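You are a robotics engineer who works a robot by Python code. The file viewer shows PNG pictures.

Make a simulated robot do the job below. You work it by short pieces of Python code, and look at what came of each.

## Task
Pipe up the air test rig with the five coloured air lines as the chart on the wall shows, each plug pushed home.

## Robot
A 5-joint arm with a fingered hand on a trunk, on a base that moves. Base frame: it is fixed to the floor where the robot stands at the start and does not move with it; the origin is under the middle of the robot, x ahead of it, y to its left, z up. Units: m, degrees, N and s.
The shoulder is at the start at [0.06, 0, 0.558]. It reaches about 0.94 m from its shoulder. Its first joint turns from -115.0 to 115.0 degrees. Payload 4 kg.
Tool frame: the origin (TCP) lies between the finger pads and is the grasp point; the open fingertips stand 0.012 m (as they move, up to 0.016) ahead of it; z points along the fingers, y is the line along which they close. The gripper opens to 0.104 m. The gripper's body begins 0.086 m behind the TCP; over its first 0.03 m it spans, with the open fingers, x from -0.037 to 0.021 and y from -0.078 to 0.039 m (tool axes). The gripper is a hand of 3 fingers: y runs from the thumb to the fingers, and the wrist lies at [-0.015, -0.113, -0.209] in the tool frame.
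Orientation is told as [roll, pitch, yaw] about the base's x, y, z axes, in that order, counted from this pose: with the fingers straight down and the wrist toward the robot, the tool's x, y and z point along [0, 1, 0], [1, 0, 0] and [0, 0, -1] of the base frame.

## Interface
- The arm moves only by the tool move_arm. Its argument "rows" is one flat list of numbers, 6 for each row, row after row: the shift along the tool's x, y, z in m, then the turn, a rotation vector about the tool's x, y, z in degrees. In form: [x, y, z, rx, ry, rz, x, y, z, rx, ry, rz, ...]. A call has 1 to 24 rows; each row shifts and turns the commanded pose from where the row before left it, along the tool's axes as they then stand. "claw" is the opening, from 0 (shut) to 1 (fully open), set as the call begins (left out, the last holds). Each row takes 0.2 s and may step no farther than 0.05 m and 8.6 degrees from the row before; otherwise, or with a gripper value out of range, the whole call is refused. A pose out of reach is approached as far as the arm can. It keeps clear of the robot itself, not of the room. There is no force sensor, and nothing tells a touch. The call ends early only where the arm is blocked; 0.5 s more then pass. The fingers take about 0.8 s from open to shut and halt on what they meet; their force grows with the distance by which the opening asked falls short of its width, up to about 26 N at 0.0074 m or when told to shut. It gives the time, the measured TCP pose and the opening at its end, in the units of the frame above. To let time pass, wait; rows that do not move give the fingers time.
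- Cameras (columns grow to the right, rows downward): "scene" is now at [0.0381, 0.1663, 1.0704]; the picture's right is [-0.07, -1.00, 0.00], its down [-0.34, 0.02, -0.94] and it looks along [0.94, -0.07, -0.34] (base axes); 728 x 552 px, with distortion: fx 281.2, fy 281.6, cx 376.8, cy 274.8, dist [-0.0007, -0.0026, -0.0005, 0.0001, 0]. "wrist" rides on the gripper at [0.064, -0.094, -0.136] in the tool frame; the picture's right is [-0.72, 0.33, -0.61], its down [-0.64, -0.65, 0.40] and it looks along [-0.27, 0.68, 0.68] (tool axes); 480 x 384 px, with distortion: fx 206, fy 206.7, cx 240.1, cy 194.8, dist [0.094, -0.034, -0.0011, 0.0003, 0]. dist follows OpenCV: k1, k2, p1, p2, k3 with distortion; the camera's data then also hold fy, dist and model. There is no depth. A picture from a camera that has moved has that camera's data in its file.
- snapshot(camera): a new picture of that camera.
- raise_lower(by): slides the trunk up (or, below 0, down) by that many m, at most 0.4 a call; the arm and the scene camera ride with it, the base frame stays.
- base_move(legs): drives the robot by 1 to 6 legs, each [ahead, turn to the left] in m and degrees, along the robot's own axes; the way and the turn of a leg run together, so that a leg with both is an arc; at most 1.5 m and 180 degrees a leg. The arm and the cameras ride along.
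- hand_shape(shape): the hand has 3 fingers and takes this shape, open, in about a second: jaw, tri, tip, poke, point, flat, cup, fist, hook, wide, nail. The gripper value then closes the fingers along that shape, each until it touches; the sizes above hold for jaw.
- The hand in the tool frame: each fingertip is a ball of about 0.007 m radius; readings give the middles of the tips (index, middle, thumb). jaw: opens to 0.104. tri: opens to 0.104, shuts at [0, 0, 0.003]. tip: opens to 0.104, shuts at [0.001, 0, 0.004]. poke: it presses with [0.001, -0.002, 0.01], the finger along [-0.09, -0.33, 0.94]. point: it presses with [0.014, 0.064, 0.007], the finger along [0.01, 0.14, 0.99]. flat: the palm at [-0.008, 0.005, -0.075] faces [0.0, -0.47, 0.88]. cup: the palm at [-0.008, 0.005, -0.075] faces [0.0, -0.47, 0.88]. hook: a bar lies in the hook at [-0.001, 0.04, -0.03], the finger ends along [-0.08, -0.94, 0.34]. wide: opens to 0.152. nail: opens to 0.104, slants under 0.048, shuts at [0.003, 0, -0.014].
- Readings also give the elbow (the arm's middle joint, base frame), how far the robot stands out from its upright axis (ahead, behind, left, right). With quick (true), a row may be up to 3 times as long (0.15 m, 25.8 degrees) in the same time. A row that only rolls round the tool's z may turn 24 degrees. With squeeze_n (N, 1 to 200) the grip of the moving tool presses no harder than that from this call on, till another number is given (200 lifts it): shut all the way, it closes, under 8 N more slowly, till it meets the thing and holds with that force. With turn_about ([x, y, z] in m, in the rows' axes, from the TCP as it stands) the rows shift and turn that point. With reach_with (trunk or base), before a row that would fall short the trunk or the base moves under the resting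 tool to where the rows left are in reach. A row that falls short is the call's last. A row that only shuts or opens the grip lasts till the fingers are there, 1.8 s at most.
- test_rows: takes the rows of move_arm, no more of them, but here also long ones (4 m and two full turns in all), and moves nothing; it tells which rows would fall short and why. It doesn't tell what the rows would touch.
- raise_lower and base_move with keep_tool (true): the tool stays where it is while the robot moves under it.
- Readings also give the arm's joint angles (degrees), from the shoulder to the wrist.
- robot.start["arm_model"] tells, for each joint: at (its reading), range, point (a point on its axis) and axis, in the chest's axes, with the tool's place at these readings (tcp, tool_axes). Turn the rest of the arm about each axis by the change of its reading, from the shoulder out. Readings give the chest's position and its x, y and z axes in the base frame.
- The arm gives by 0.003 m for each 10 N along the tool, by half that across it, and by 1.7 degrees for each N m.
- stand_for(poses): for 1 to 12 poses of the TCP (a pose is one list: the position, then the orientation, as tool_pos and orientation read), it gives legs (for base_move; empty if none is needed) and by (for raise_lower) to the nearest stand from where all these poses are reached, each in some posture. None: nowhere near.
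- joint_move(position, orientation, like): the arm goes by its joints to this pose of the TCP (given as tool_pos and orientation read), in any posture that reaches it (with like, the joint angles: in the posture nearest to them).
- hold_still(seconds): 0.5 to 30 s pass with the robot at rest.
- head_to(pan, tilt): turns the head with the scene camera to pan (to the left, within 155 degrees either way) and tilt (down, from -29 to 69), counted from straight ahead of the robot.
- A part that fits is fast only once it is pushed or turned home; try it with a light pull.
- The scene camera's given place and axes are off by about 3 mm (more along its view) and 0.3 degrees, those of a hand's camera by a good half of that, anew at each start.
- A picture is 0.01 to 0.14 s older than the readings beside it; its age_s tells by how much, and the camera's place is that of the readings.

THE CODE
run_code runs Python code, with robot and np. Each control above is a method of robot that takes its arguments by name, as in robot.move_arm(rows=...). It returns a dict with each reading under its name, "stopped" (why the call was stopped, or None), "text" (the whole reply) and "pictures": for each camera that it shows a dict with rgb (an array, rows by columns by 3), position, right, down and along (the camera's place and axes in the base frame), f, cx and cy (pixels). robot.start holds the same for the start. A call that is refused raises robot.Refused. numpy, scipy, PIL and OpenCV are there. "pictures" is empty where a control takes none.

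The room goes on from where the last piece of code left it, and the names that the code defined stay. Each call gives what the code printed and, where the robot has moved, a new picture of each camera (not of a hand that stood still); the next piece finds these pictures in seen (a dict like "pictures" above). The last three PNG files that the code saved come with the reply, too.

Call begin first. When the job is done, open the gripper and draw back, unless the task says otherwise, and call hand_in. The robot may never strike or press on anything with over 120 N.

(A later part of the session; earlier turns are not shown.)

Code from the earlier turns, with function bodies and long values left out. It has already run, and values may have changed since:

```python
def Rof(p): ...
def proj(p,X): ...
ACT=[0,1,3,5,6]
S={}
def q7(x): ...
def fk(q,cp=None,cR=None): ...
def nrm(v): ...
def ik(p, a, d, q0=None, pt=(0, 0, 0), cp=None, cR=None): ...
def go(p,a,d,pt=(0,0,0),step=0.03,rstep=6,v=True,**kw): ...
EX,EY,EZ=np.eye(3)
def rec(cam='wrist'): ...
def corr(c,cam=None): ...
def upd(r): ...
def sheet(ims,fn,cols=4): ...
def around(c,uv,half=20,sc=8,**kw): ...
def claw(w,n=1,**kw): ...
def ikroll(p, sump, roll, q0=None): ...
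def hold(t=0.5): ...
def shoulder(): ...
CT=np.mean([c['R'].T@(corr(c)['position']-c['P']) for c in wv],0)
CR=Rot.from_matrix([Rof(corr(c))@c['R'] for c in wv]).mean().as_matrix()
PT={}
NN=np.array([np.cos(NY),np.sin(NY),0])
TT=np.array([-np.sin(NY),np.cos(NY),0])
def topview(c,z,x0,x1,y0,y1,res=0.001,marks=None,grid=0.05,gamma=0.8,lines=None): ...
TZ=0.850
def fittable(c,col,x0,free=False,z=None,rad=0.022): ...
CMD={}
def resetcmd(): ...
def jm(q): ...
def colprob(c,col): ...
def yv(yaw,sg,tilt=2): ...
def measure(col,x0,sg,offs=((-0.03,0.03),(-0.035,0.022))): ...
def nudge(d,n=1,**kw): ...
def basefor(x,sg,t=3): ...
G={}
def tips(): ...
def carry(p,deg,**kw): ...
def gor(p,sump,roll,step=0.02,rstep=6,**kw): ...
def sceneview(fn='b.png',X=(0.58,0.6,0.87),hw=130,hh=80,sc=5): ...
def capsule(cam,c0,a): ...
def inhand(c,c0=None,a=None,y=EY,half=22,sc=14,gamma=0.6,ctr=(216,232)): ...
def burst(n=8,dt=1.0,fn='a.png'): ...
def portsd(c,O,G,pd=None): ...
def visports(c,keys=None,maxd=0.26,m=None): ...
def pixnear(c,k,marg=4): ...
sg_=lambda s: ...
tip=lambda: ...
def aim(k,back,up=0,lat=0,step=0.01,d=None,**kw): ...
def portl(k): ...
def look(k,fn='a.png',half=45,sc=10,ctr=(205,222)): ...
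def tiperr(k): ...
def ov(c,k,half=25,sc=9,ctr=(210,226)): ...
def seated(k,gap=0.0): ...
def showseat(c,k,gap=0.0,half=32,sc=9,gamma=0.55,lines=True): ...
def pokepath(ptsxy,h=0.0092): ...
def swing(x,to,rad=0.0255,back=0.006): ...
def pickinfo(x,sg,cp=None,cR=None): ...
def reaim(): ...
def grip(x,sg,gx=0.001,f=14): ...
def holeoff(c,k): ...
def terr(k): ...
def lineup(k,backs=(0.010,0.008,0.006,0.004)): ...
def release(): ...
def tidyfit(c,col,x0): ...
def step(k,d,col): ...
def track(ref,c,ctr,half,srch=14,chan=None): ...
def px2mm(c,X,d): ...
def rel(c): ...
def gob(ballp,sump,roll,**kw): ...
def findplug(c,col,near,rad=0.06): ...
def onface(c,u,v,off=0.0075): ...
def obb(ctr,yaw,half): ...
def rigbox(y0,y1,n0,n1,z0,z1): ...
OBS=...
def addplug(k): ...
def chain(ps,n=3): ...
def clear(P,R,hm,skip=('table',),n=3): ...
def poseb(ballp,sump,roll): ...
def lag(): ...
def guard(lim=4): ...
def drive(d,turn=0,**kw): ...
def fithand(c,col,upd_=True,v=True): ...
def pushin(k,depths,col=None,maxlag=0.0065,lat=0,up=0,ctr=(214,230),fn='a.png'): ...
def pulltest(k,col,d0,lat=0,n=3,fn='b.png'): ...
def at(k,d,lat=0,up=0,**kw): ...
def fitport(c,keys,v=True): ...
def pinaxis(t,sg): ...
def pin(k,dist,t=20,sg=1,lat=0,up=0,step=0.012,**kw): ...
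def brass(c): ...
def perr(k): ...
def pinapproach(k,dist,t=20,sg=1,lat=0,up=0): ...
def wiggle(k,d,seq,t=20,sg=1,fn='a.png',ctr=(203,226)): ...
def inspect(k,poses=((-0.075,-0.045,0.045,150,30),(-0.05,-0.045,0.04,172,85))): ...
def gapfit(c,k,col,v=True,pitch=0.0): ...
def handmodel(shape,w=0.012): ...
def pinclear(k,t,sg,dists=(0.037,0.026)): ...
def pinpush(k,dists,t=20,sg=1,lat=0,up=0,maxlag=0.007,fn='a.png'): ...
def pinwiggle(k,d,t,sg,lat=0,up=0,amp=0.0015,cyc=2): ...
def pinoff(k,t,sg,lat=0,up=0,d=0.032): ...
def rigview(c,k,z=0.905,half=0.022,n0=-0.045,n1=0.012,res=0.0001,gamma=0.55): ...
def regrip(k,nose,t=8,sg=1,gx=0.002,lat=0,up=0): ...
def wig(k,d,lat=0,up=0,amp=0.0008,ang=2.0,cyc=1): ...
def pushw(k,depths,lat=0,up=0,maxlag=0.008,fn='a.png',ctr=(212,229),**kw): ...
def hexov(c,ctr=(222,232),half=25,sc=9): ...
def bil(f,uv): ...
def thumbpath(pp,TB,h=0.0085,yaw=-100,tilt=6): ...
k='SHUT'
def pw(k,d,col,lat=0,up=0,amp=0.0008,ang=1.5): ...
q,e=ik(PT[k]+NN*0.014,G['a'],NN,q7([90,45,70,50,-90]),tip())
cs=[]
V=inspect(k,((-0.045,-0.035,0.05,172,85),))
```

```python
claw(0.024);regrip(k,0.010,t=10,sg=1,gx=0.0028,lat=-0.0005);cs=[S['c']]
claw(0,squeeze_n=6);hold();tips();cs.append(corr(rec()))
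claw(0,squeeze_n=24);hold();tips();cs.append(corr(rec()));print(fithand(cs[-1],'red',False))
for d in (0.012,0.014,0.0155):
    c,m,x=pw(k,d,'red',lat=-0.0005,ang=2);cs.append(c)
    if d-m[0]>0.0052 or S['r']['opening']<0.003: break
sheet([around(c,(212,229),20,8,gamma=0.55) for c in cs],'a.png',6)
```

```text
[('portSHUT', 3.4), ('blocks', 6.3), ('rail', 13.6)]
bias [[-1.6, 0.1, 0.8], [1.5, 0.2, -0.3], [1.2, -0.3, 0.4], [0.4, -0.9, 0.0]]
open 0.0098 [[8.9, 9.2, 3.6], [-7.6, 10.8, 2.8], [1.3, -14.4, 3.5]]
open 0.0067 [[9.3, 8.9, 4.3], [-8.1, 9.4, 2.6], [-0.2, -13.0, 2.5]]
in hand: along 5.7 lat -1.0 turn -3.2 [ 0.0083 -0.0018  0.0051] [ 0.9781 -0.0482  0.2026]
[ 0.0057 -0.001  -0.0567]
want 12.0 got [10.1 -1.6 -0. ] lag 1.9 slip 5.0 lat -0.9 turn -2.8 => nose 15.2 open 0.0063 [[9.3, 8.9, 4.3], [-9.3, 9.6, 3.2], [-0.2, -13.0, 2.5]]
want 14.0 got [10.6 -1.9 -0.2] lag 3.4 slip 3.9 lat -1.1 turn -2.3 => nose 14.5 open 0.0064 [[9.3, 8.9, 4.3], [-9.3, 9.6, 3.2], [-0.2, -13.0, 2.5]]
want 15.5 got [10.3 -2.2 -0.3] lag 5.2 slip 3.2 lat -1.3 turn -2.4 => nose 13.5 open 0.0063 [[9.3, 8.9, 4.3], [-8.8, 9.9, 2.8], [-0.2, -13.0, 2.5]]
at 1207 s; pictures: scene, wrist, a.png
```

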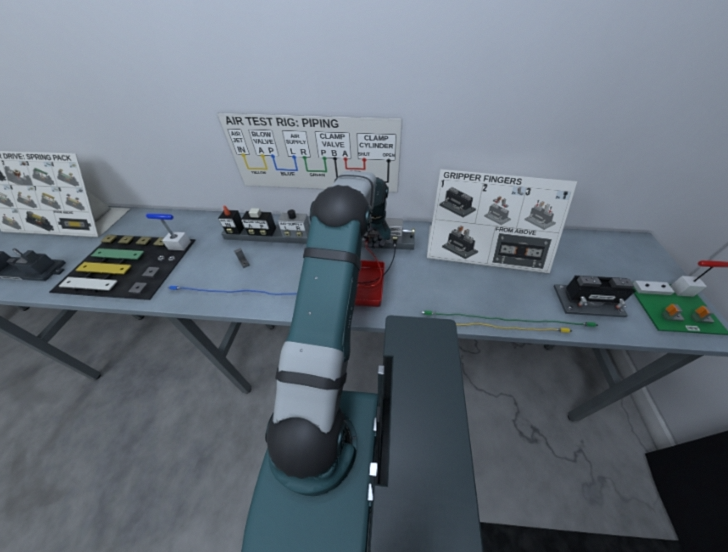

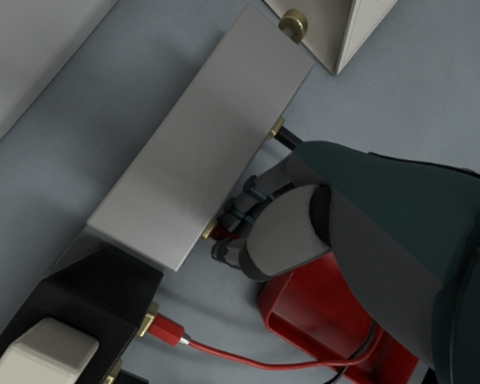

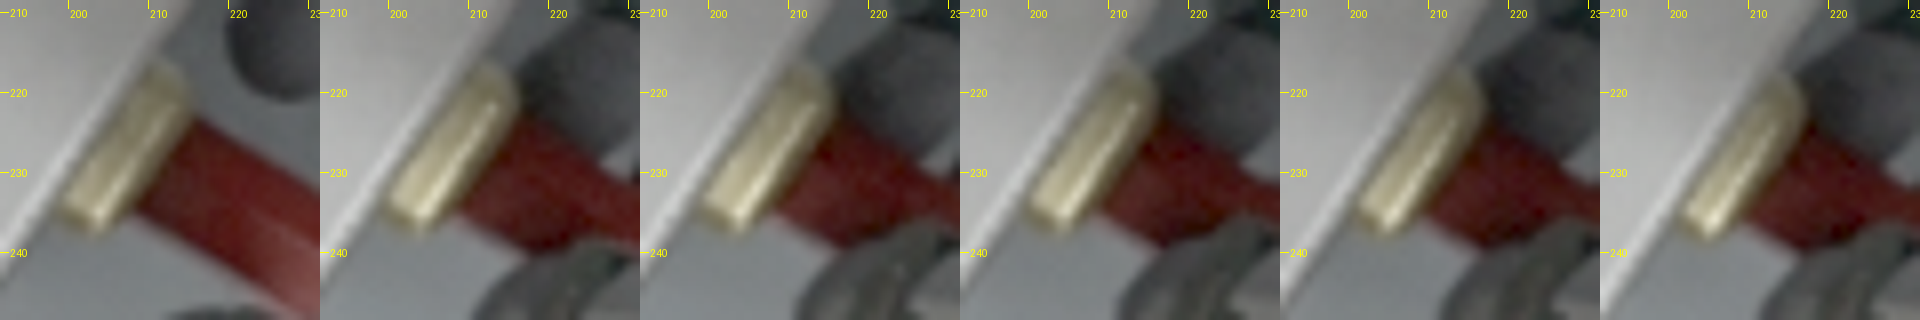

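```python
at(k,0.0115,-0.0008,0);hold();release()
gor(PT[k]+[-0.075,-0.045,0.04],172,85);hold();W=[corr(rec())]
gor(PT[k]+[-0.08,-0.10,0.05],172,85);hold();W.append(corr(rec()))
sheet([topview(w,0.905,0.60,0.74,0.29,0.40,0.00025,grid=0.02) for w in W],'a.png',2)
F=[colprob(w,'red') for w in W]
for xx in (0.70,0.685,0.68,0.675,0.67,0.665,0.66,0.655,0.65,0.64):
    Y,Z=np.meshgrid(np.arange(0.32,0.37,0.0005),np.arange(0.892,0.93,0.0005));P=np.c_[np.full(Y.size,xx),Y.ravel(),Z.ravel()]
    sc=np.ones(len(P))
    for w,f in zip(W,F): sc*=bil(f,proj(w,P))
    m=sc>0.6*sc.max();print(xx,sc.max().round(2),P[m].mean(0)[1:].round(4),P[m].std(0)[1:].round(4))
```

```text
0.7 1.0 [0.3457 0.9107] [0.0045 0.0103]
0.685 0.7 [0.3452 0.9046] [0.0018 0.0048]
0.68 0.65 [0.3443 0.9046] [0.0018 0.0047]
0.675 0.58 [0.3435 0.9038] [0.0019 0.005 ]
0.67 0.6 [0.3402 0.9058] [0.0025 0.0059]
0.665 0.61 [0.3355 0.9067] [0.0026 0.0062]
0.66 0.5 [0.3313 0.906 ] [0.003  0.0071]
0.655 0.47 [0.3261 0.9076] [0.003  0.0072]
0.65 0.46 [0.3233 0.9035] [0.0021 0.0053]
0.64 0.34 [0.3451 0.9246] [0.0061 0.0053]
at 1214 s; pictures: scene, wrist, a.png
```

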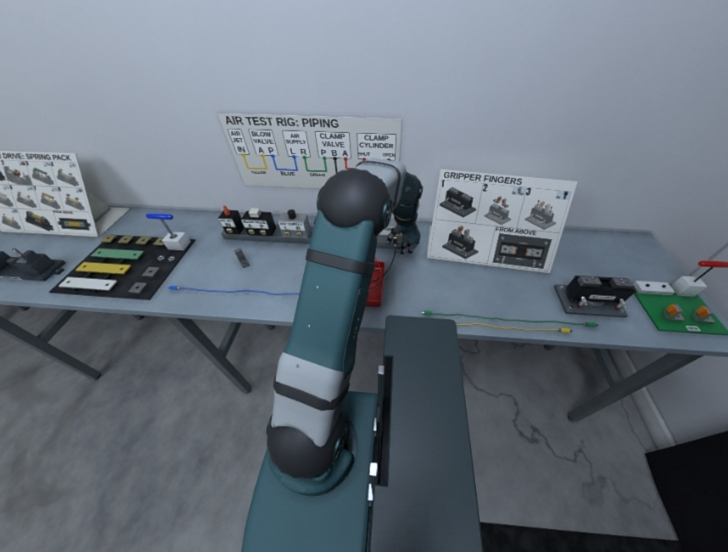

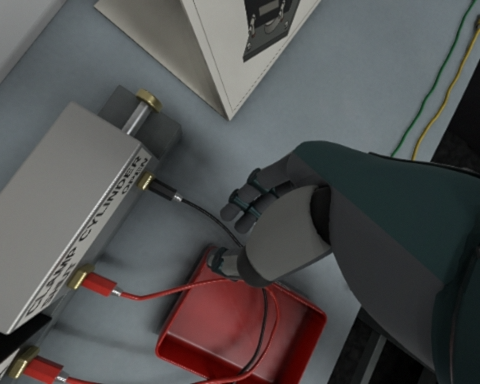

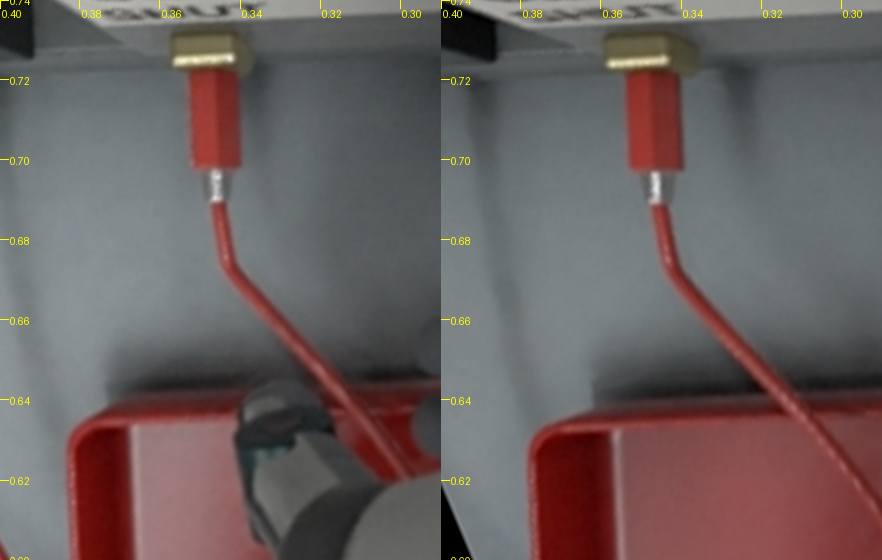

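```python
Ap=np.array([0.6735,0.3438,0.9042]);dd=np.array([np.cos(np.radians(5)),np.sin(np.radians(5)),0]);pt=np.array([0,-0.001,0.0036]);a=pinaxis(3,1)
q,e=ik(Ap,a,dd,q7([90,45,70,50,90]),pt);print(q[ACT],clear(*fk(q)[:2],handmodel('tri',0.024),n=4))
for f in (0.04,0.018,0.008,0): go(Ap+EZ*f*0.78-TT*f*0.62,a,dd,pt,step=0.01,v=False)
hold();cs=[corr(rec())]
claw(0.003,squeeze_n=5);hold();tips();cs.append(corr(rec()))
claw(0.024);hold();cs.append(corr(rec()))
nudge(CMD['R']@np.array([0,0,-0.03]),4);gor(PT[k]+[-0.08,-0.10,0.05],172,85);hold();w=corr(rec())
sheet([around(c,(216,232),40,5,gamma=0.6) for c in cs]+[topview(w,0.905,0.60,0.74,0.29,0.40,0.00035,grid=0.02)],'a.png',4)
```

```text
[94.9536 47.5313 74.0879 55.6134 84.4218] [('plugSHUT', 4.6), ('plugOPEN', 23.4), ('bhose', 26.1), ('tray', 28.5)]
open 0.0045 [[9.4, 7.9, 4.6], [-8.3, 8.2, 2.8], [0.2, -6.9, 2.0]]
at 1226 s; pictures: scene, wrist, a.png
```

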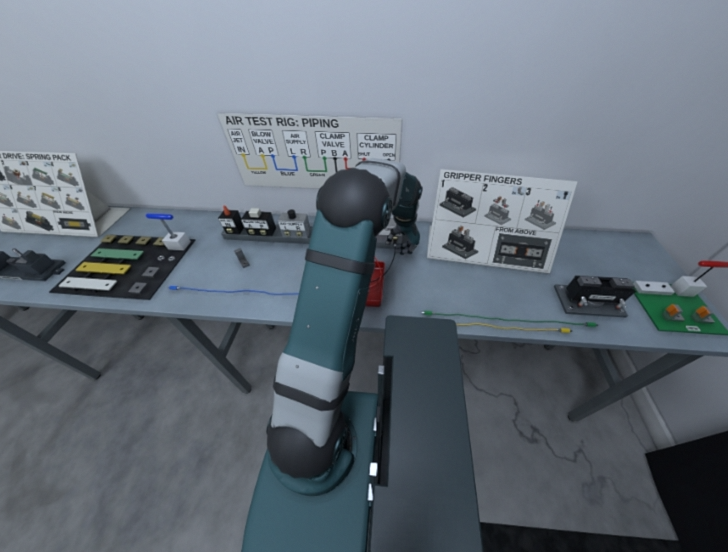

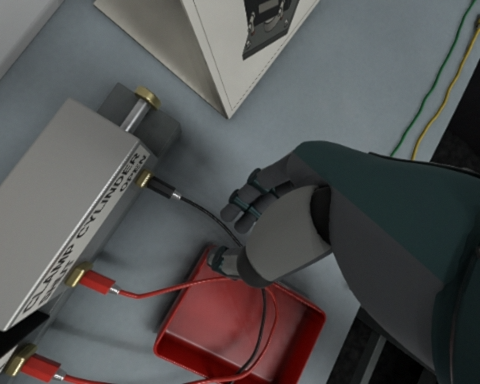

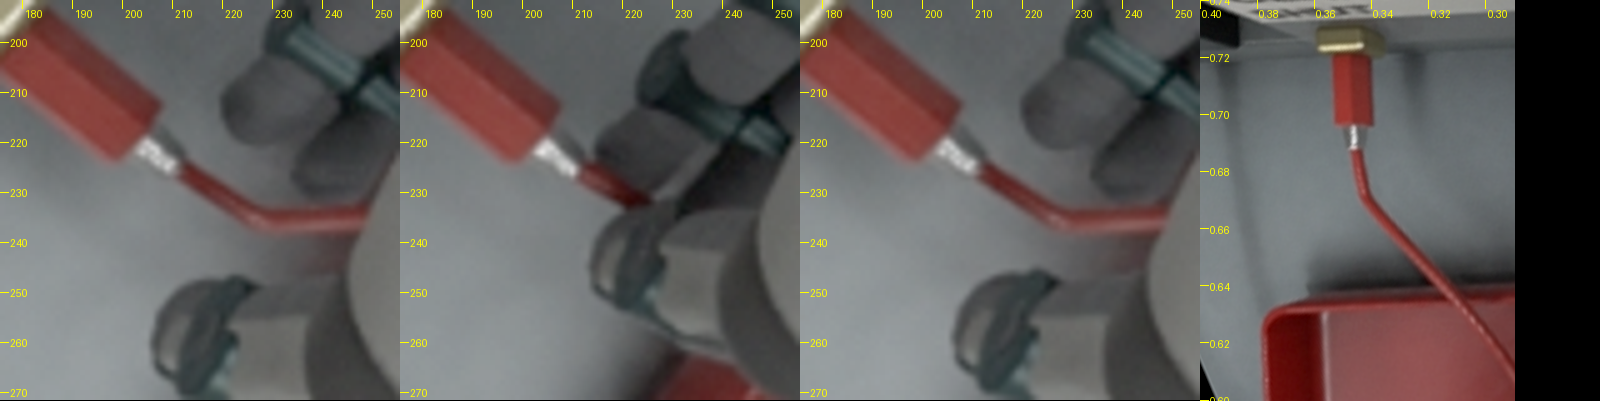

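```python
OBS.pop('bhose',None)
gor([0.58,0.30,1.02],165,60);gor([0.50,0.32,1.0],146,0)
x=np.array([0.491,0.474,np.radians(-92)]);d,info=basefor(x,-1,5);print(d,info)
drive(d);print(shoulder());claw(0.028)
go([x[0],x[1]-0.035,TZ+0.075],EY,yv(x[2],-1,-1)[1],(0,0,0.005));hold();c=corr(rec())
X=findplug(c,'blue',x,0.05);x=fittable(c,'blue',[X[0],X[1],x[2]]);print(x,np.degrees(x[2]),basefor(x,-1,5))
topview(c,TZ+0.006,0.40,0.66,0.38,0.66,0.0005,marks=[x[:2]]).save('a.png')
```

```text
0.2065012901516461 (array([101.5255,  24.6309,   0.    , 133.6133,   0.    , -14.9239,  -8.7187]), 3.6062026433256607e-16, np.float64(4.999999994523937))
[0.0446 0.537  1.0969]
go err mm [-0.3427 -1.1251  3.7549] deg 0.50 q [105.9  13.7 131.9  -2.6 -13.9] open 0.0287
[ 0.4912  0.473  -1.5099] -86.51112520997621 (np.float64(-0.045585449811417385), (array([ 95.9848,  23.9932,   0.    , 134.7511,   0.    , -15.4126,  -8.7756]), 1.2522465935875966e-15, np.float64(5.000000006302621)))
at 1236 s; pictures: scene, wrist, a.png
```

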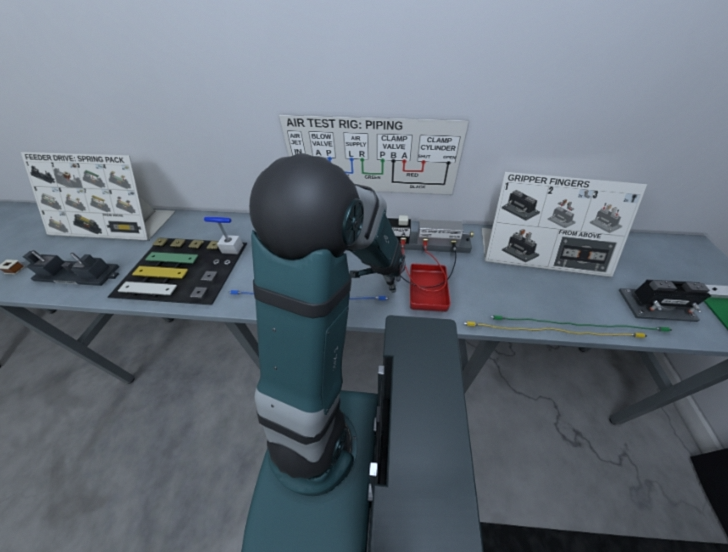

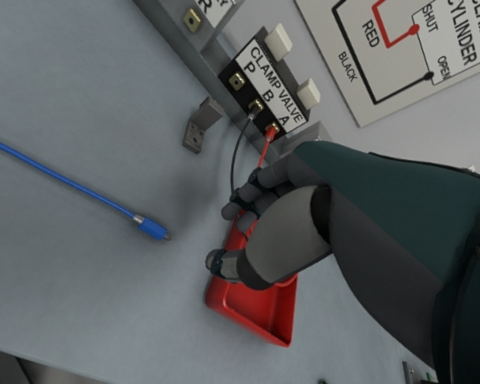

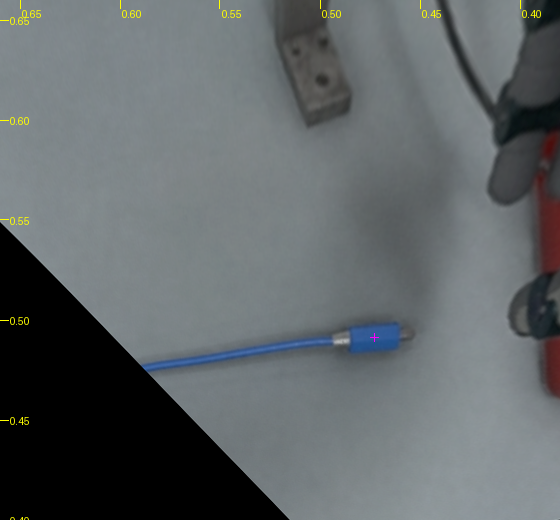

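```python
go([x[0],x[1]+0.03,TZ+0.075],EY,yv(x[2],-1,-1)[1],(0,0,0.005));drive(-0.046)
x=measure('blue',x,-1,offs=((-0.022,0.03),(-0.025,0.022)));print(x,pickinfo(x,-1))
grip(x,-1,gx=0.0012);c=corr(rec());print(fithand(c,'blue',False))
```

```text
go err mm [-0.0771 -2.2856  2.5359] deg 0.19 q [ 98.3  12.7 133.8  -3.3 -11.5] open 0.0287
fit [0.4937 0.4719] -86.1 read err [-0.7 -0.5 -0.6]
fit [0.4927 0.4723] -84.6 read err [-2.3 -0.4 -0.6]
[ 0.4932  0.4721 -1.4901] (array([ 96.056 ,  24.2926,   0.    , 134.3347,   0.    , -15.3983, -10.1246]), 7.620084016174437e-16, np.float64(5.806646703205518))
err [-0.3  0.8 -0.3]
at [-0.9 -0.5  2.1] tips z [8.2, 10.0, 10.6]
plug in tool [-0.0005  0.001   0.007 ] [-0.9945  0.0074  0.1044]
open 0.0073 [[9.5, 10.5, 3.4], [-7.3, 10.2, 3.9], [-0.4, -12.2, 2.7]]
in hand: along -1.2 lat 1.5 turn -1.4 [ 0.0007 -0.0002  0.0077] [-0.9955  0.027   0.0911]
[-0.0012  0.0015 -0.0238]
at 1250 s; pictures: scene, wrist, a.png, b.png
```

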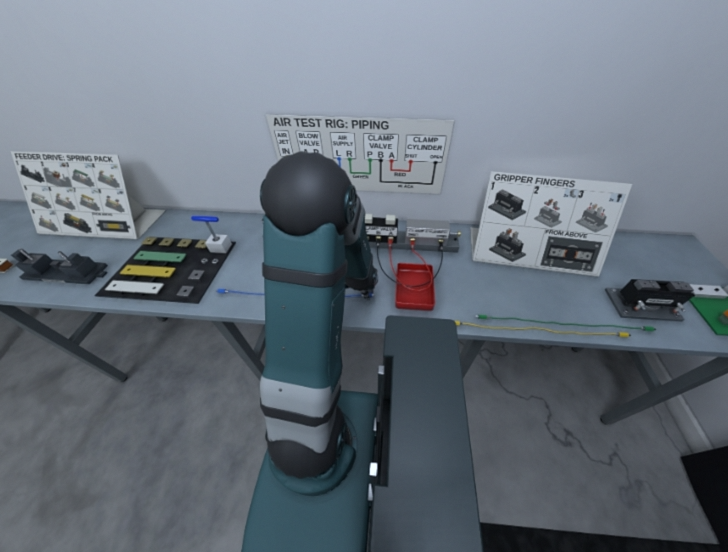

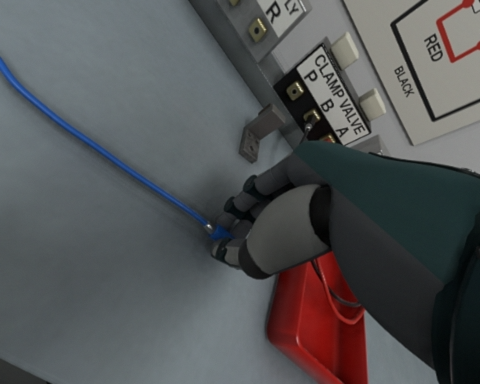

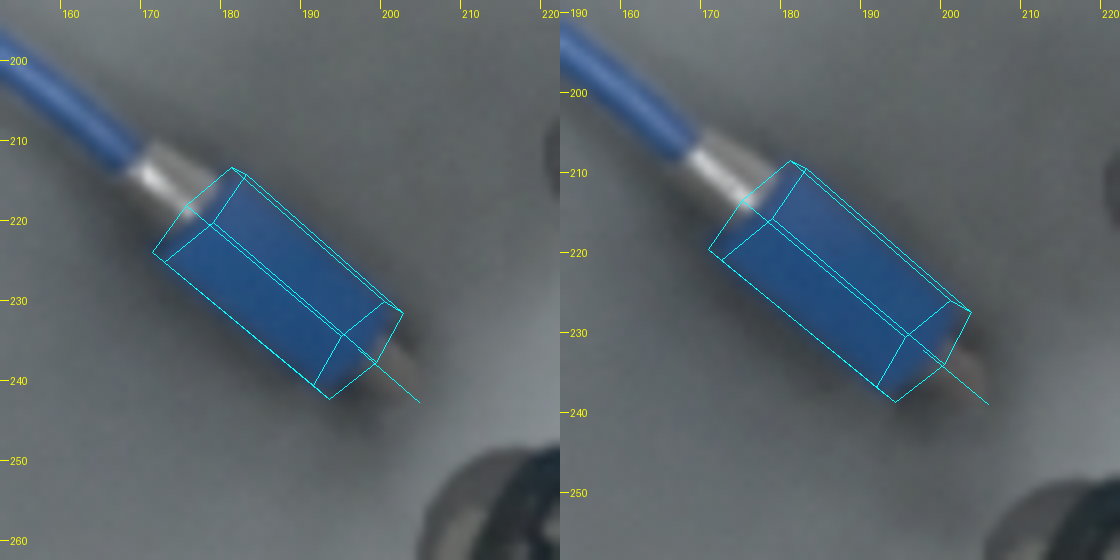

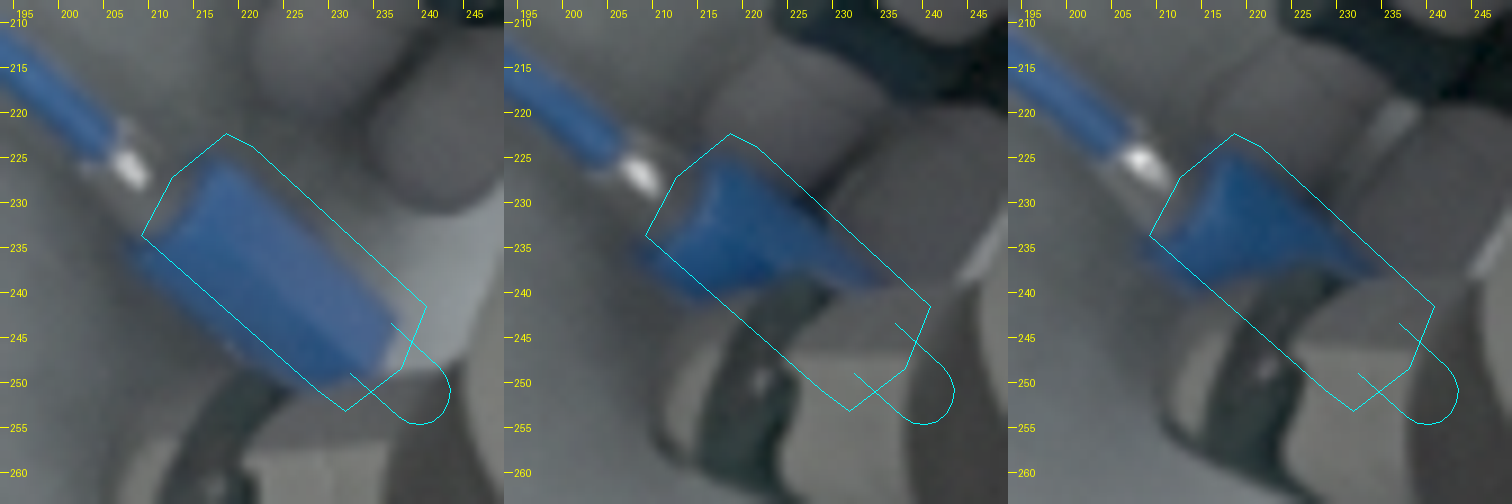

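```python
def fixdepth(y=-0.001):
    v=nrm(G['c']-CT);G['c']=G['c']+v*(y-G['c'][1])/v[1];print('c',G['c'],'a',G['a'])
fithand(c,'blue');fixdepth();G['a']=nrm(np.array([-0.995,0.015,0.098]))
gor([0.50,0.49,0.93],146,-12);gor([0.54,0.52,0.97],158,-45);gor([0.58,0.52,0.975],170,-75);hold();tips()
drive(0.135);print(shoulder());tips()
k='L'
q,e=ik(PT[k]+NN*0.008,G['a'],NN,q7([90,45,70,50,-90]),tip());print(q[ACT],clear(*fk(q)[:2],handmodel('tri',0.01),skip=(),n=5))
aim(k,0.03,0.05);aim(k,0.014,0.012);hold();c=corr(rec());fithand(c,'blue',False)
sheet([inhand(c,G['c'],G['a'],half=28,sc=9,ctr=(222,236)),hexov(c,half=28)],'a.png',2)
```

```text
in hand: along -1.2 lat 1.5 turn -1.4 [ 0.0007 -0.0002  0.0077] [-0.9955  0.027   0.0911]
c [ 0.0012 -0.001   0.0064] a [-0.9955  0.027   0.0911]
open 0.0073 [[9.5, 10.5, 3.4], [-7.1, 8.7, 3.2], [0.8, -12.0, 3.6]]
[0.0408 0.6267 1.0972]
open 0.007 [[8.1, 10.3, 4.9], [-7.1, 8.7, 3.2], [1.6, -10.8, 1.9]]
[ 87.8897  56.8001  55.933   61.923  -90.7033] [('portL', -1.3), ('blocks', 0.6), ('buttons', 6.7), ('portbP', 17.0), ('rail', 18.7)]
go err mm [ 0.4183 -0.4683  1.8406] deg 0.06 q [ 88.   45.7  68.   60.9 -90.8] open 0.007
go err mm [-0.3645  0.5898  1.0406] deg 0.06 q [ 88.   51.3  64.3  59.2 -90.7] open 0.0058
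in hand: along -0.9 lat 0.5 turn 1.4 [ 0.0021 -0.0014  0.0066] [-0.9938 -0.0047  0.111 ]
at 1264 s; pictures: scene, wrist, a.png
```

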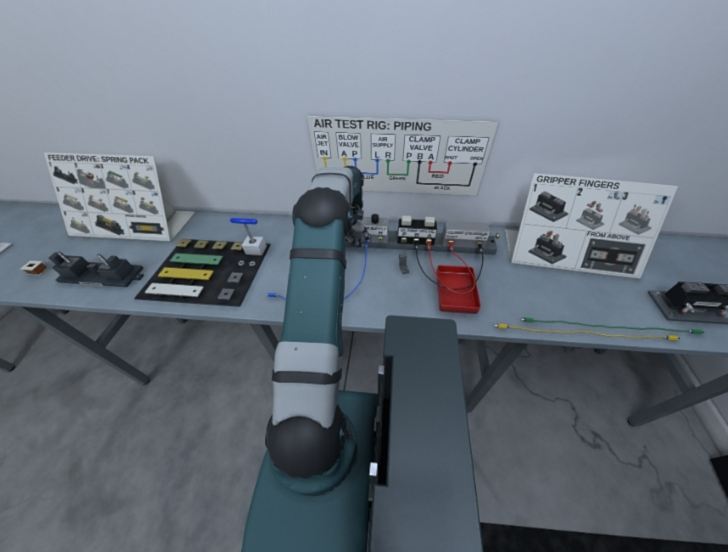

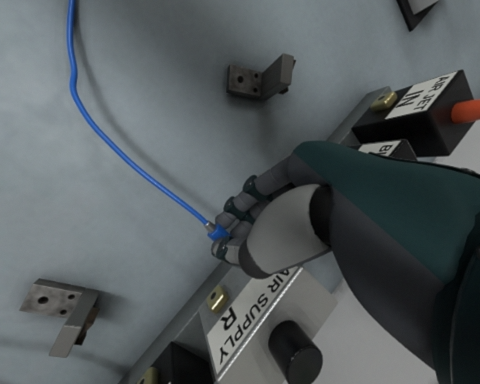

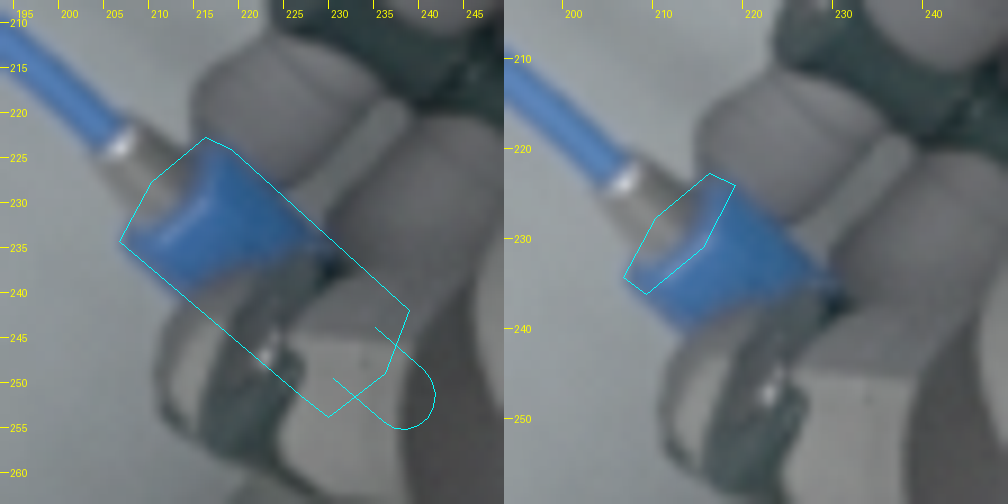

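```python
claw(0,squeeze_n=9)
G['c']=np.array([0.0018,-0.001,0.0071]);G['a']=pinaxis(7.5,-1)
lineup(k,backs=(0.008,0.005));tips()
G['b']=0.5*G['b']+0.5*np.array([0.0004,-0.0006,0.0007]);print(G['b'])
pushin(k,[-0.001,0.002,0.004],col='blue',maxlag=0.0025,ctr=(222,232));tips()
```

```text
bias [[1.6, -0.0, 0.1], [1.3, -1.7, -0.3]] [ 1.5 -0.9 -0.1]
open 0.0068 [[8.9, 8.2, 4.0], [-9.5, 9.7, 4.5], [-0.2, -11.4, 3.4]]
[ 0.0009 -0.0007  0.0003]
want -1.0 got [-0.5 -1.1 -0.6] lag -0.5 slip 0.2 lat 0.5 turn -1.5 => nose -0.3 open 0.0068
want 2.0 got [ 1.9 -1.4 -0.2] lag 0.1 slip -0.9 lat 0.8 turn -3.3 => nose 1.0 open 0.0072
want 4.0 got [3.2 0.5 0.8] lag 0.8 slip -1.3 lat 1.0 turn -2.2 => nose 1.8 open 0.0061
open 0.0061 [[8.6, 9.1, 4.8], [-9.2, 8.7, 3.4], [0.8, -12.6, 3.4]]
at 1277 s; pictures: scene, wrist, a.png
```

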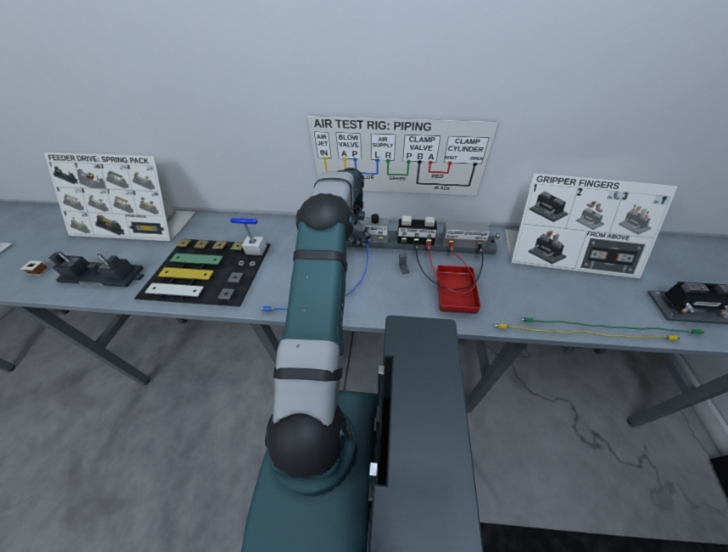

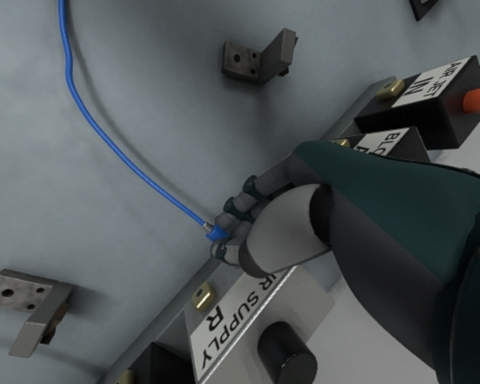

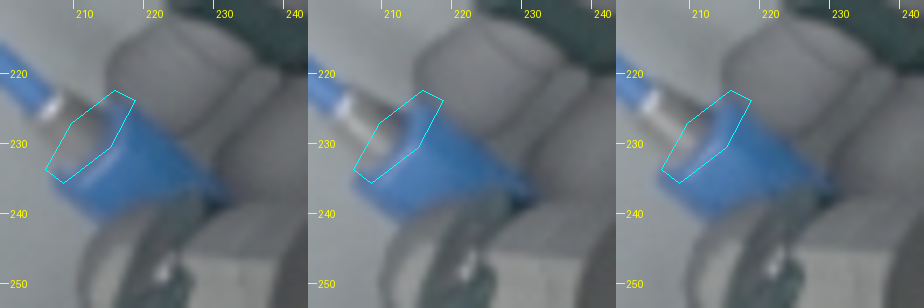

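```python
claw(0,squeeze_n=11)
cs=[pw(k,0.005,'blue',lat=0.0002,up=0.0,amp=0.001,ang=1.0)[0]]
cs.append(pw(k,0.0065,'blue',lat=0.0002,up=0.0,amp=0.0008,ang=1.0)[0])
sheet([hexov(c) for c in cs],'a.png',3)
```

```text
want 5.0 got [5.6 0.9 0.6] lag -0.6 slip 14.4 lat 5.7 turn 0.0 => nose 20.0 open 0.0028 [[8.0, 3.9, 2.5], [-8.2, 6.0, 2.2], [0.0, -5.2, 1.5]]
want 6.5 got [6.2 0.1 0.4] lag 0.3 slip 14.9 lat 6.3 turn 0.0 => nose 21.1 open 0.0 [[8.0, 3.2, 4.2], [-9.1, 3.3, 2.4], [0.4, -3.1, 1.6]]
at 1289 s; pictures: scene, wrist, a.png
```

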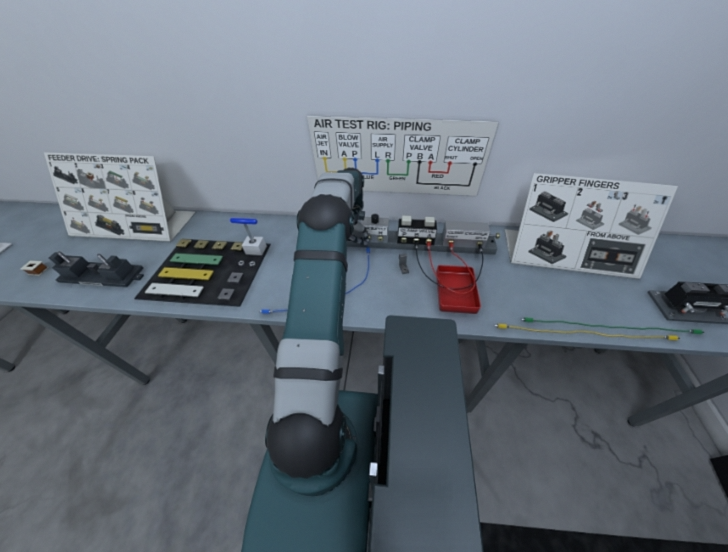

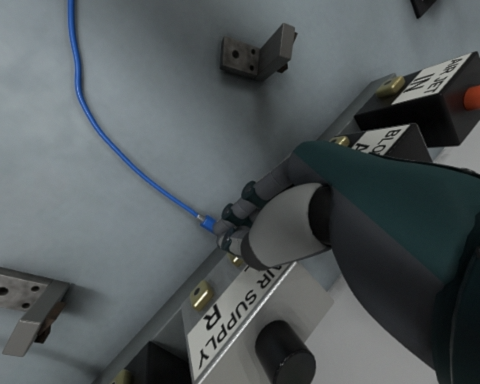

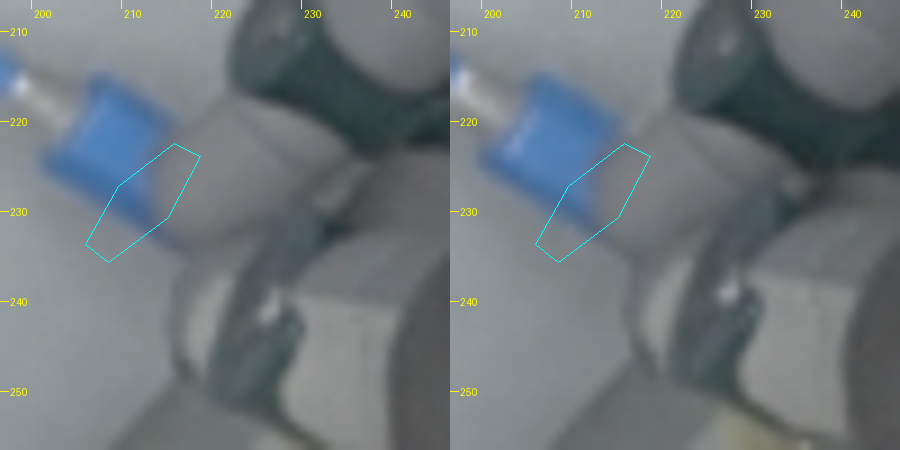

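```python
nudge(-NN*0.02+EZ*0.004,3);claw(0.028,squeeze_n=14);nudge(-NN*0.04+EZ*0.06,4)
gor([0.58,0.70,1.0],165,-50);hold();c=corr(rec())
topview(c,TZ+0.006,0.34,0.74,0.55,1.05,0.0006).save('a.png')
```

```text
at 1295 s; pictures: scene, wrist, a.png
```

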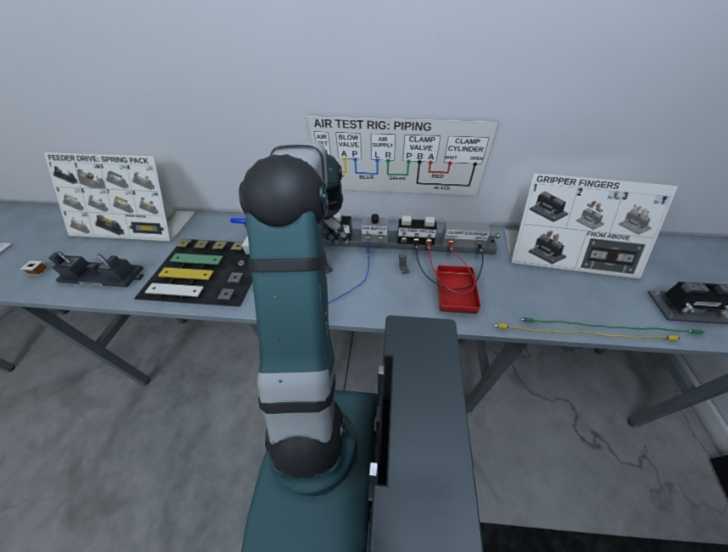

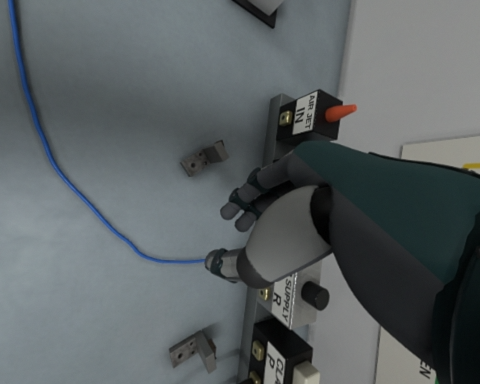

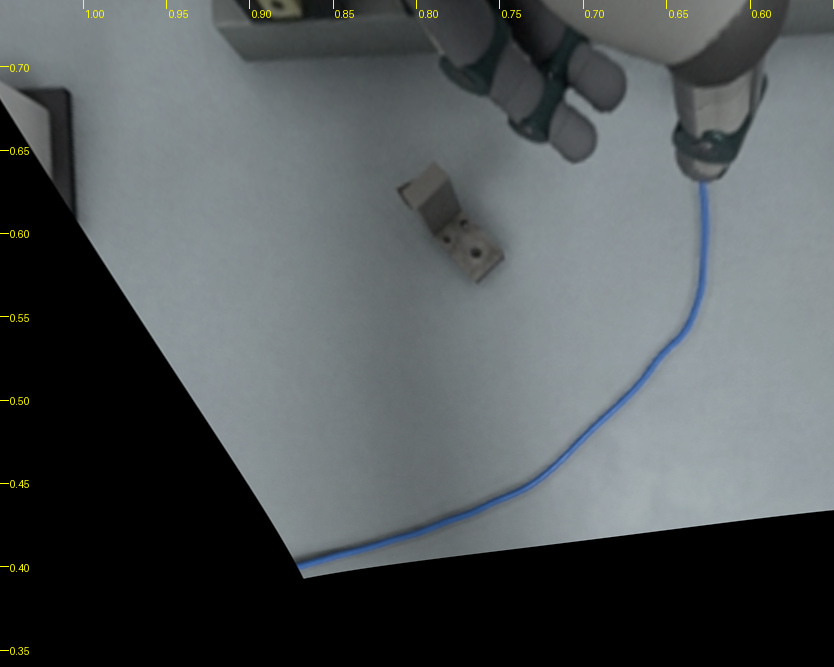

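```python
x=np.array([0.392,0.895,np.radians(104)])
for t in (0,2): print(basefor(x,1,t))
print(robot.start['arm_model'] if False else '')
print(S['r'].keys());print({k_:v for k_,v in S['r'].items() if 'stand' in k_ or 'out' in k_ or 'trunk' in k_ or 'chest' in k_})
```

```text
(np.float64(0.16205877739324975), (array([ 78.8797,  18.4438,   0.    , 147.    ,   0.    , -21.2136,  -0.4642]), 0.002520512434482733, np.float64(4.1761535014797255e-07)))
(np.float64(0.14176954673284184), (array([ 76.2153,  18.8345,   0.    , 146.881 ,   0.    , -22.0372,   2.9168]), 2.116773430640315e-11, np.float64(1.9999970764456299)))

dict_keys(['stopped', 'text', 'time', 'tool_pos', 'orientation', 'opening', 'shape', 'fingertips', 'joint angles', 'elbow', 'trunk travel left (down, up)', 'robot x, y, heading', 'stands out', 'chest position', 'chest axes', 'head pan, tilt', 'pictures'])
{'trunk travel left (down, up)': [-0.61, 0.38], 'stands out': [0.286, 0.286, 0.326, 0.602], 'chest position': [0.0424, 0.5706, 1.0986], 'chest axes': [[-0.0443, 0.999, -0.0002], [-0.999, -0.0443, 0.0059], [0.0059, 0.0005, 1.0]]}
at 1295 s; pictures: none, as the robot has not moved
```

```python
h=S['cR'][:,0].copy();h[2]=0
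for dz in (0,0.05,0.1,0.15):
    print(dz,pickinfo(x,1,S['cp']+h*0.155+EZ*dz))
```

```text
0 (array([ 77.9474,  18.5625,   0.    , 147.    ,   0.    , -21.5377,   0.7149]), 0.0015305449658802402, np.float64(0.691907892609667))
0.05 (array([ 77.9827,  29.819 ,   0.    , 145.7135,   0.    , -31.8213,   0.7036]), 2.325776097699917e-13, np.float64(0.6887782406176924))
0.1 (array([ 78.0152,  41.0251,   0.    , 142.5232,   0.    , -39.8368,   0.6629]), 8.690452207513382e-14, np.float64(0.6646785197058641))
0.15 (array([ 78.0477,  51.678 ,   0.    , 138.015 ,   0.    , -45.9814,   0.6222]), 1.2588478900101792e-15, np.float64(0.6406083874578291))
at 1295 s; pictures: none, as the robot has not moved
```

```python
gor([0.52,0.72,0.97],146,0);drive(0.155);print(shoulder())
claw(0.020);hold();tips()
yaw=np.radians(102);out={}
for tl,pt in ((8,np.array([0,-0.0175,0.003])),(-8,np.array([0,0.0175,0.003]))):
    a,y=yv(yaw,1,tl);P=np.array([0.50,0.88,TZ])+y*pt[1]*np.array([1,1,0])
    go(P+EZ*0.03,EY,y,pt,v=False);go(P+EZ*0.013,EY,y,pt,step=0.006,v=False)
    L=[]
    for z in (0.012,0.011,0.010,0.008,0.006,0.005,0.004,0.0055,0.007):
        go(P+EZ*z,EY,y,pt,v=False,step=0.002);hold();c=corr(rec())
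        z1=(S['p']+S['R']@pt)[2]-TZ;z2=(c['position']+Rof(c).T@CR@(pt-CT))[2]-TZ;L.append((z,z1,z2))
    print(tl,'tilt x',np.degrees(np.arcsin(S['R'][2,0])).round(1),'y',np.degrees(np.arcsin(S['R'][2,1])).round(1));print((1000*np.array(L)).round(1).T)
    nudge([0,0,0.025],3)
```

```text
[0.0333 0.7853 1.0966]
open 0.0212 [[9.0, 16.9, 4.1], [-8.8, 17.2, 3.3], [0.9, -17.5, 2.5]]
8 tilt x -2.1 y 8.0
[[12.  11.  10.   8.   6.   5.   4.   5.5  7. ]
 [11.  11.4  9.7 10.1  9.4  9.5  8.9  9.8 10.2]
 [11.9 10.   9.7  9.5  9.2 10.2 10.6  9.3  9.3]]
-8 tilt x -1.3 y -7.6
[[12.  11.  10.   8.   6.   5.   4.   5.5  7. ]
 [12.2 10.5 10.   9.4  9.3  9.3  9.5  9.4 11. ]
 [12.7 10.5  9.3  8.9  8.8  9.3  9.8  9.2  9.7]]
at 1330 s; pictures: scene, wrist
```

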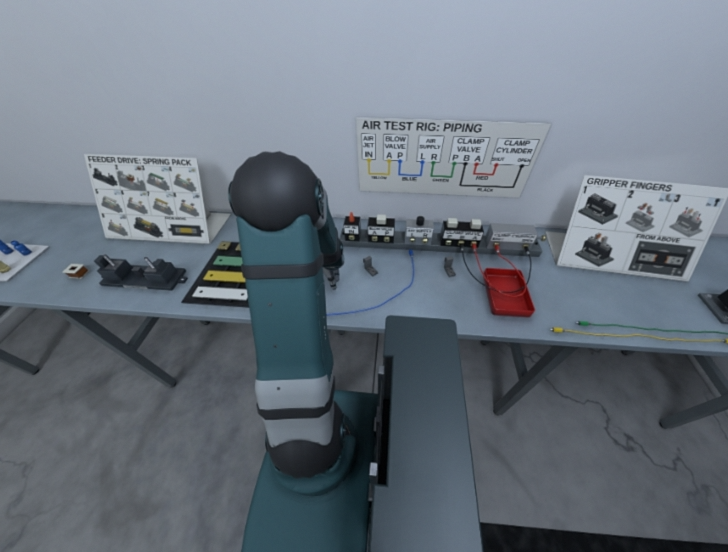

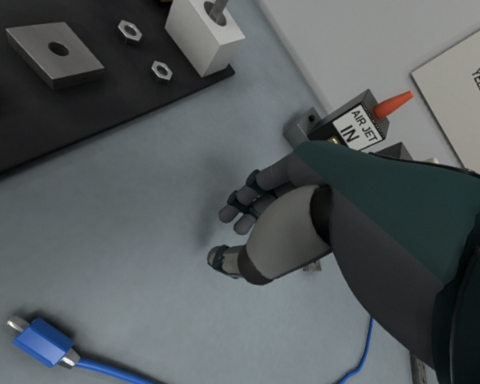

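```python
def descend2(x,sg,gx=0.001,tilt=0,press=0.002):
    a,y=yv(x[2],sg,tilt);pt=np.array([gx*sg,-0.0005,0.0064]);T=np.array([x[0],x[1],TZ+0.006]);es=[]
    go(T+[0,0,0.018],EY,y,pt,v=False)
    for dz in (0.008,0.005,0.003):
        go(T+[0,0,dz],EY,y,pt,step=0.004,v=False);hold();es.append(S['p']+S['R']@pt-(T+[0,0,dz]))
    e=np.mean(es,0);print('err',(1000*e).round(1))
    go(T-0.7*e-[0,0,press],EY,y,pt,step=0.002,v=False);hold()
    print('at',(1000*(S['p']+S['R']@pt-T)).round(1),'t',np.degrees(np.arcsin(S['R'][:,2]@a)).round(1))
    G['a']=S['R'].T@a;G['a'][1]=0;G['a']=nrm(G['a']);G['c']=np.array([gx*sg,-0.001,0.0064+0.009*abs(G['a'][2])])
def grip2(x,sg,gx=0.001,f=8):
    claw(0.024);descend2(x,sg,gx=gx);cs=[rec()]
    claw(0,squeeze_n=4);hold();cs.append(rec())
    claw(0,squeeze_n=f);nudge([0,0,0.014],4);hold();tips();cs.append(rec());S['c']=corr(cs[-1])
    sheet([inhand(c,G['c'],G['a'],half=28,sc=9,ctr=(222,236)) for c in cs],'b.png',3)
def lift(by):
    upd(robot.raise_lower(by=float(by)));hold();resetcmd();q,e=ikroll(S['p'],S['q'][1]+S['q'][3]+S['q'][5],S['q'][6]);jm(q);print(shoulder())
lift(0.14);claw(0.024)
go([0.45,0.89,TZ+0.07],EY,yv(x[2],1,0)[1],(0,0,0.005));hold();c=corr(rec())
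X=findplug(c,'blue',x,0.05);x=fittable(c,'blue',[X[0],X[1],x[2]]);print(x,np.degrees(x[2]),basefor(x,1,1.5))
topview(c,TZ+0.006,0.33,0.53,0.80,1.02,0.0005,marks=[x[:2]]).save('a.png')
```

```text
[0.034  0.7859 1.2362]
go err mm [-0.2893  1.3857 -0.9987] deg 0.22 q [ 80.3  37.4 135.7 -30.3  -2.3] open 0.0222
[0.3925 0.9089 1.6541] 94.77042342844477 (np.float64(0.06268128914444164), (array([ 85.9773,  49.3745,   0.    , 140.7768,   0.    , -46.4917,   2.1626]), 6.57386188113635e-14, np.float64(1.499999999880093)))
at 1336 s; pictures: scene, wrist, a.png
```

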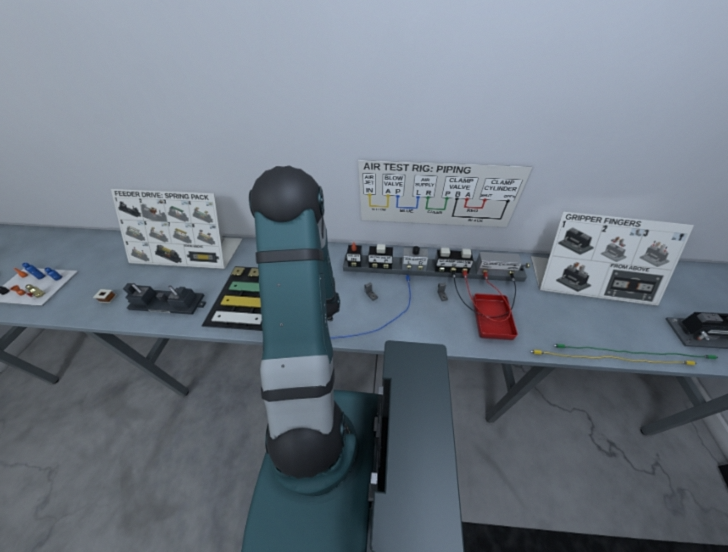

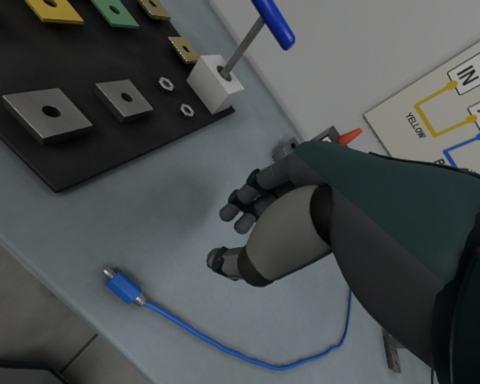

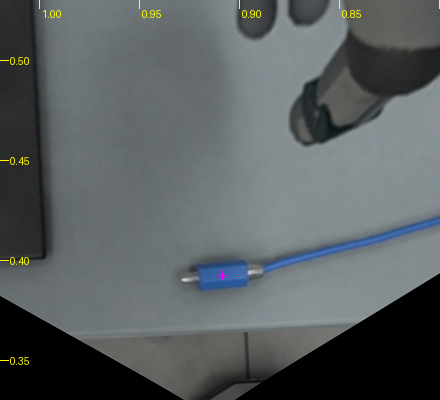

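```python
go([0.45,0.85,TZ+0.07],EY,yv(x[2],1,0)[1],(0,0,0.005),v=False);drive(0.063);print(shoulder())
x=measure('blue',x,1,offs=((-0.03,0.03),(-0.035,0.022)));print(x,pickinfo(x,1))
grip2(x,1,gx=0.001);print(G,fithand(S['c'],'blue',False))
```

```text
[0.0297 0.8478 1.2357]
fit [0.3916 0.9112] 93.8 read err [-0.9  0.9 -0.2]
fit [0.3917 0.9101] 92.9 read err [0.1 1.2 0.9]
[0.3917 0.9107 1.6288] (array([ 85.9918,  49.5047,   0.    , 140.9673,   0.    , -46.8603,   4.0338]), 7.649150137103761e-14, np.float64(2.602030743294641))
err [0.1 0.  0.7]
at [-0.3  0.7  0.2] t 2.5
open 0.0071 [[8.9, 9.7, 4.5], [-8.7, 11.0, 3.9], [-2.0, -13.7, 3.0]]
in hand: along -0.4 lat 0.8 turn -2.3 [ 0.0007 -0.0003  0.0064] [ 0.9973 -0.0339  0.0648]
{'a': array([0.999 , 0.    , 0.0436]), 'c': array([ 0.001 , -0.001 ,  0.0068]), 'b': array([ 0.0009, -0.0007,  0.0003]), 'x0': np.float64(-0.0006059348510478258), 'pb': array([-0.0001, -0.0009, -0.0005])} [-0.0004  0.0008 -0.04  ]
at 1353 s; pictures: scene, wrist, a.png, b.png
```

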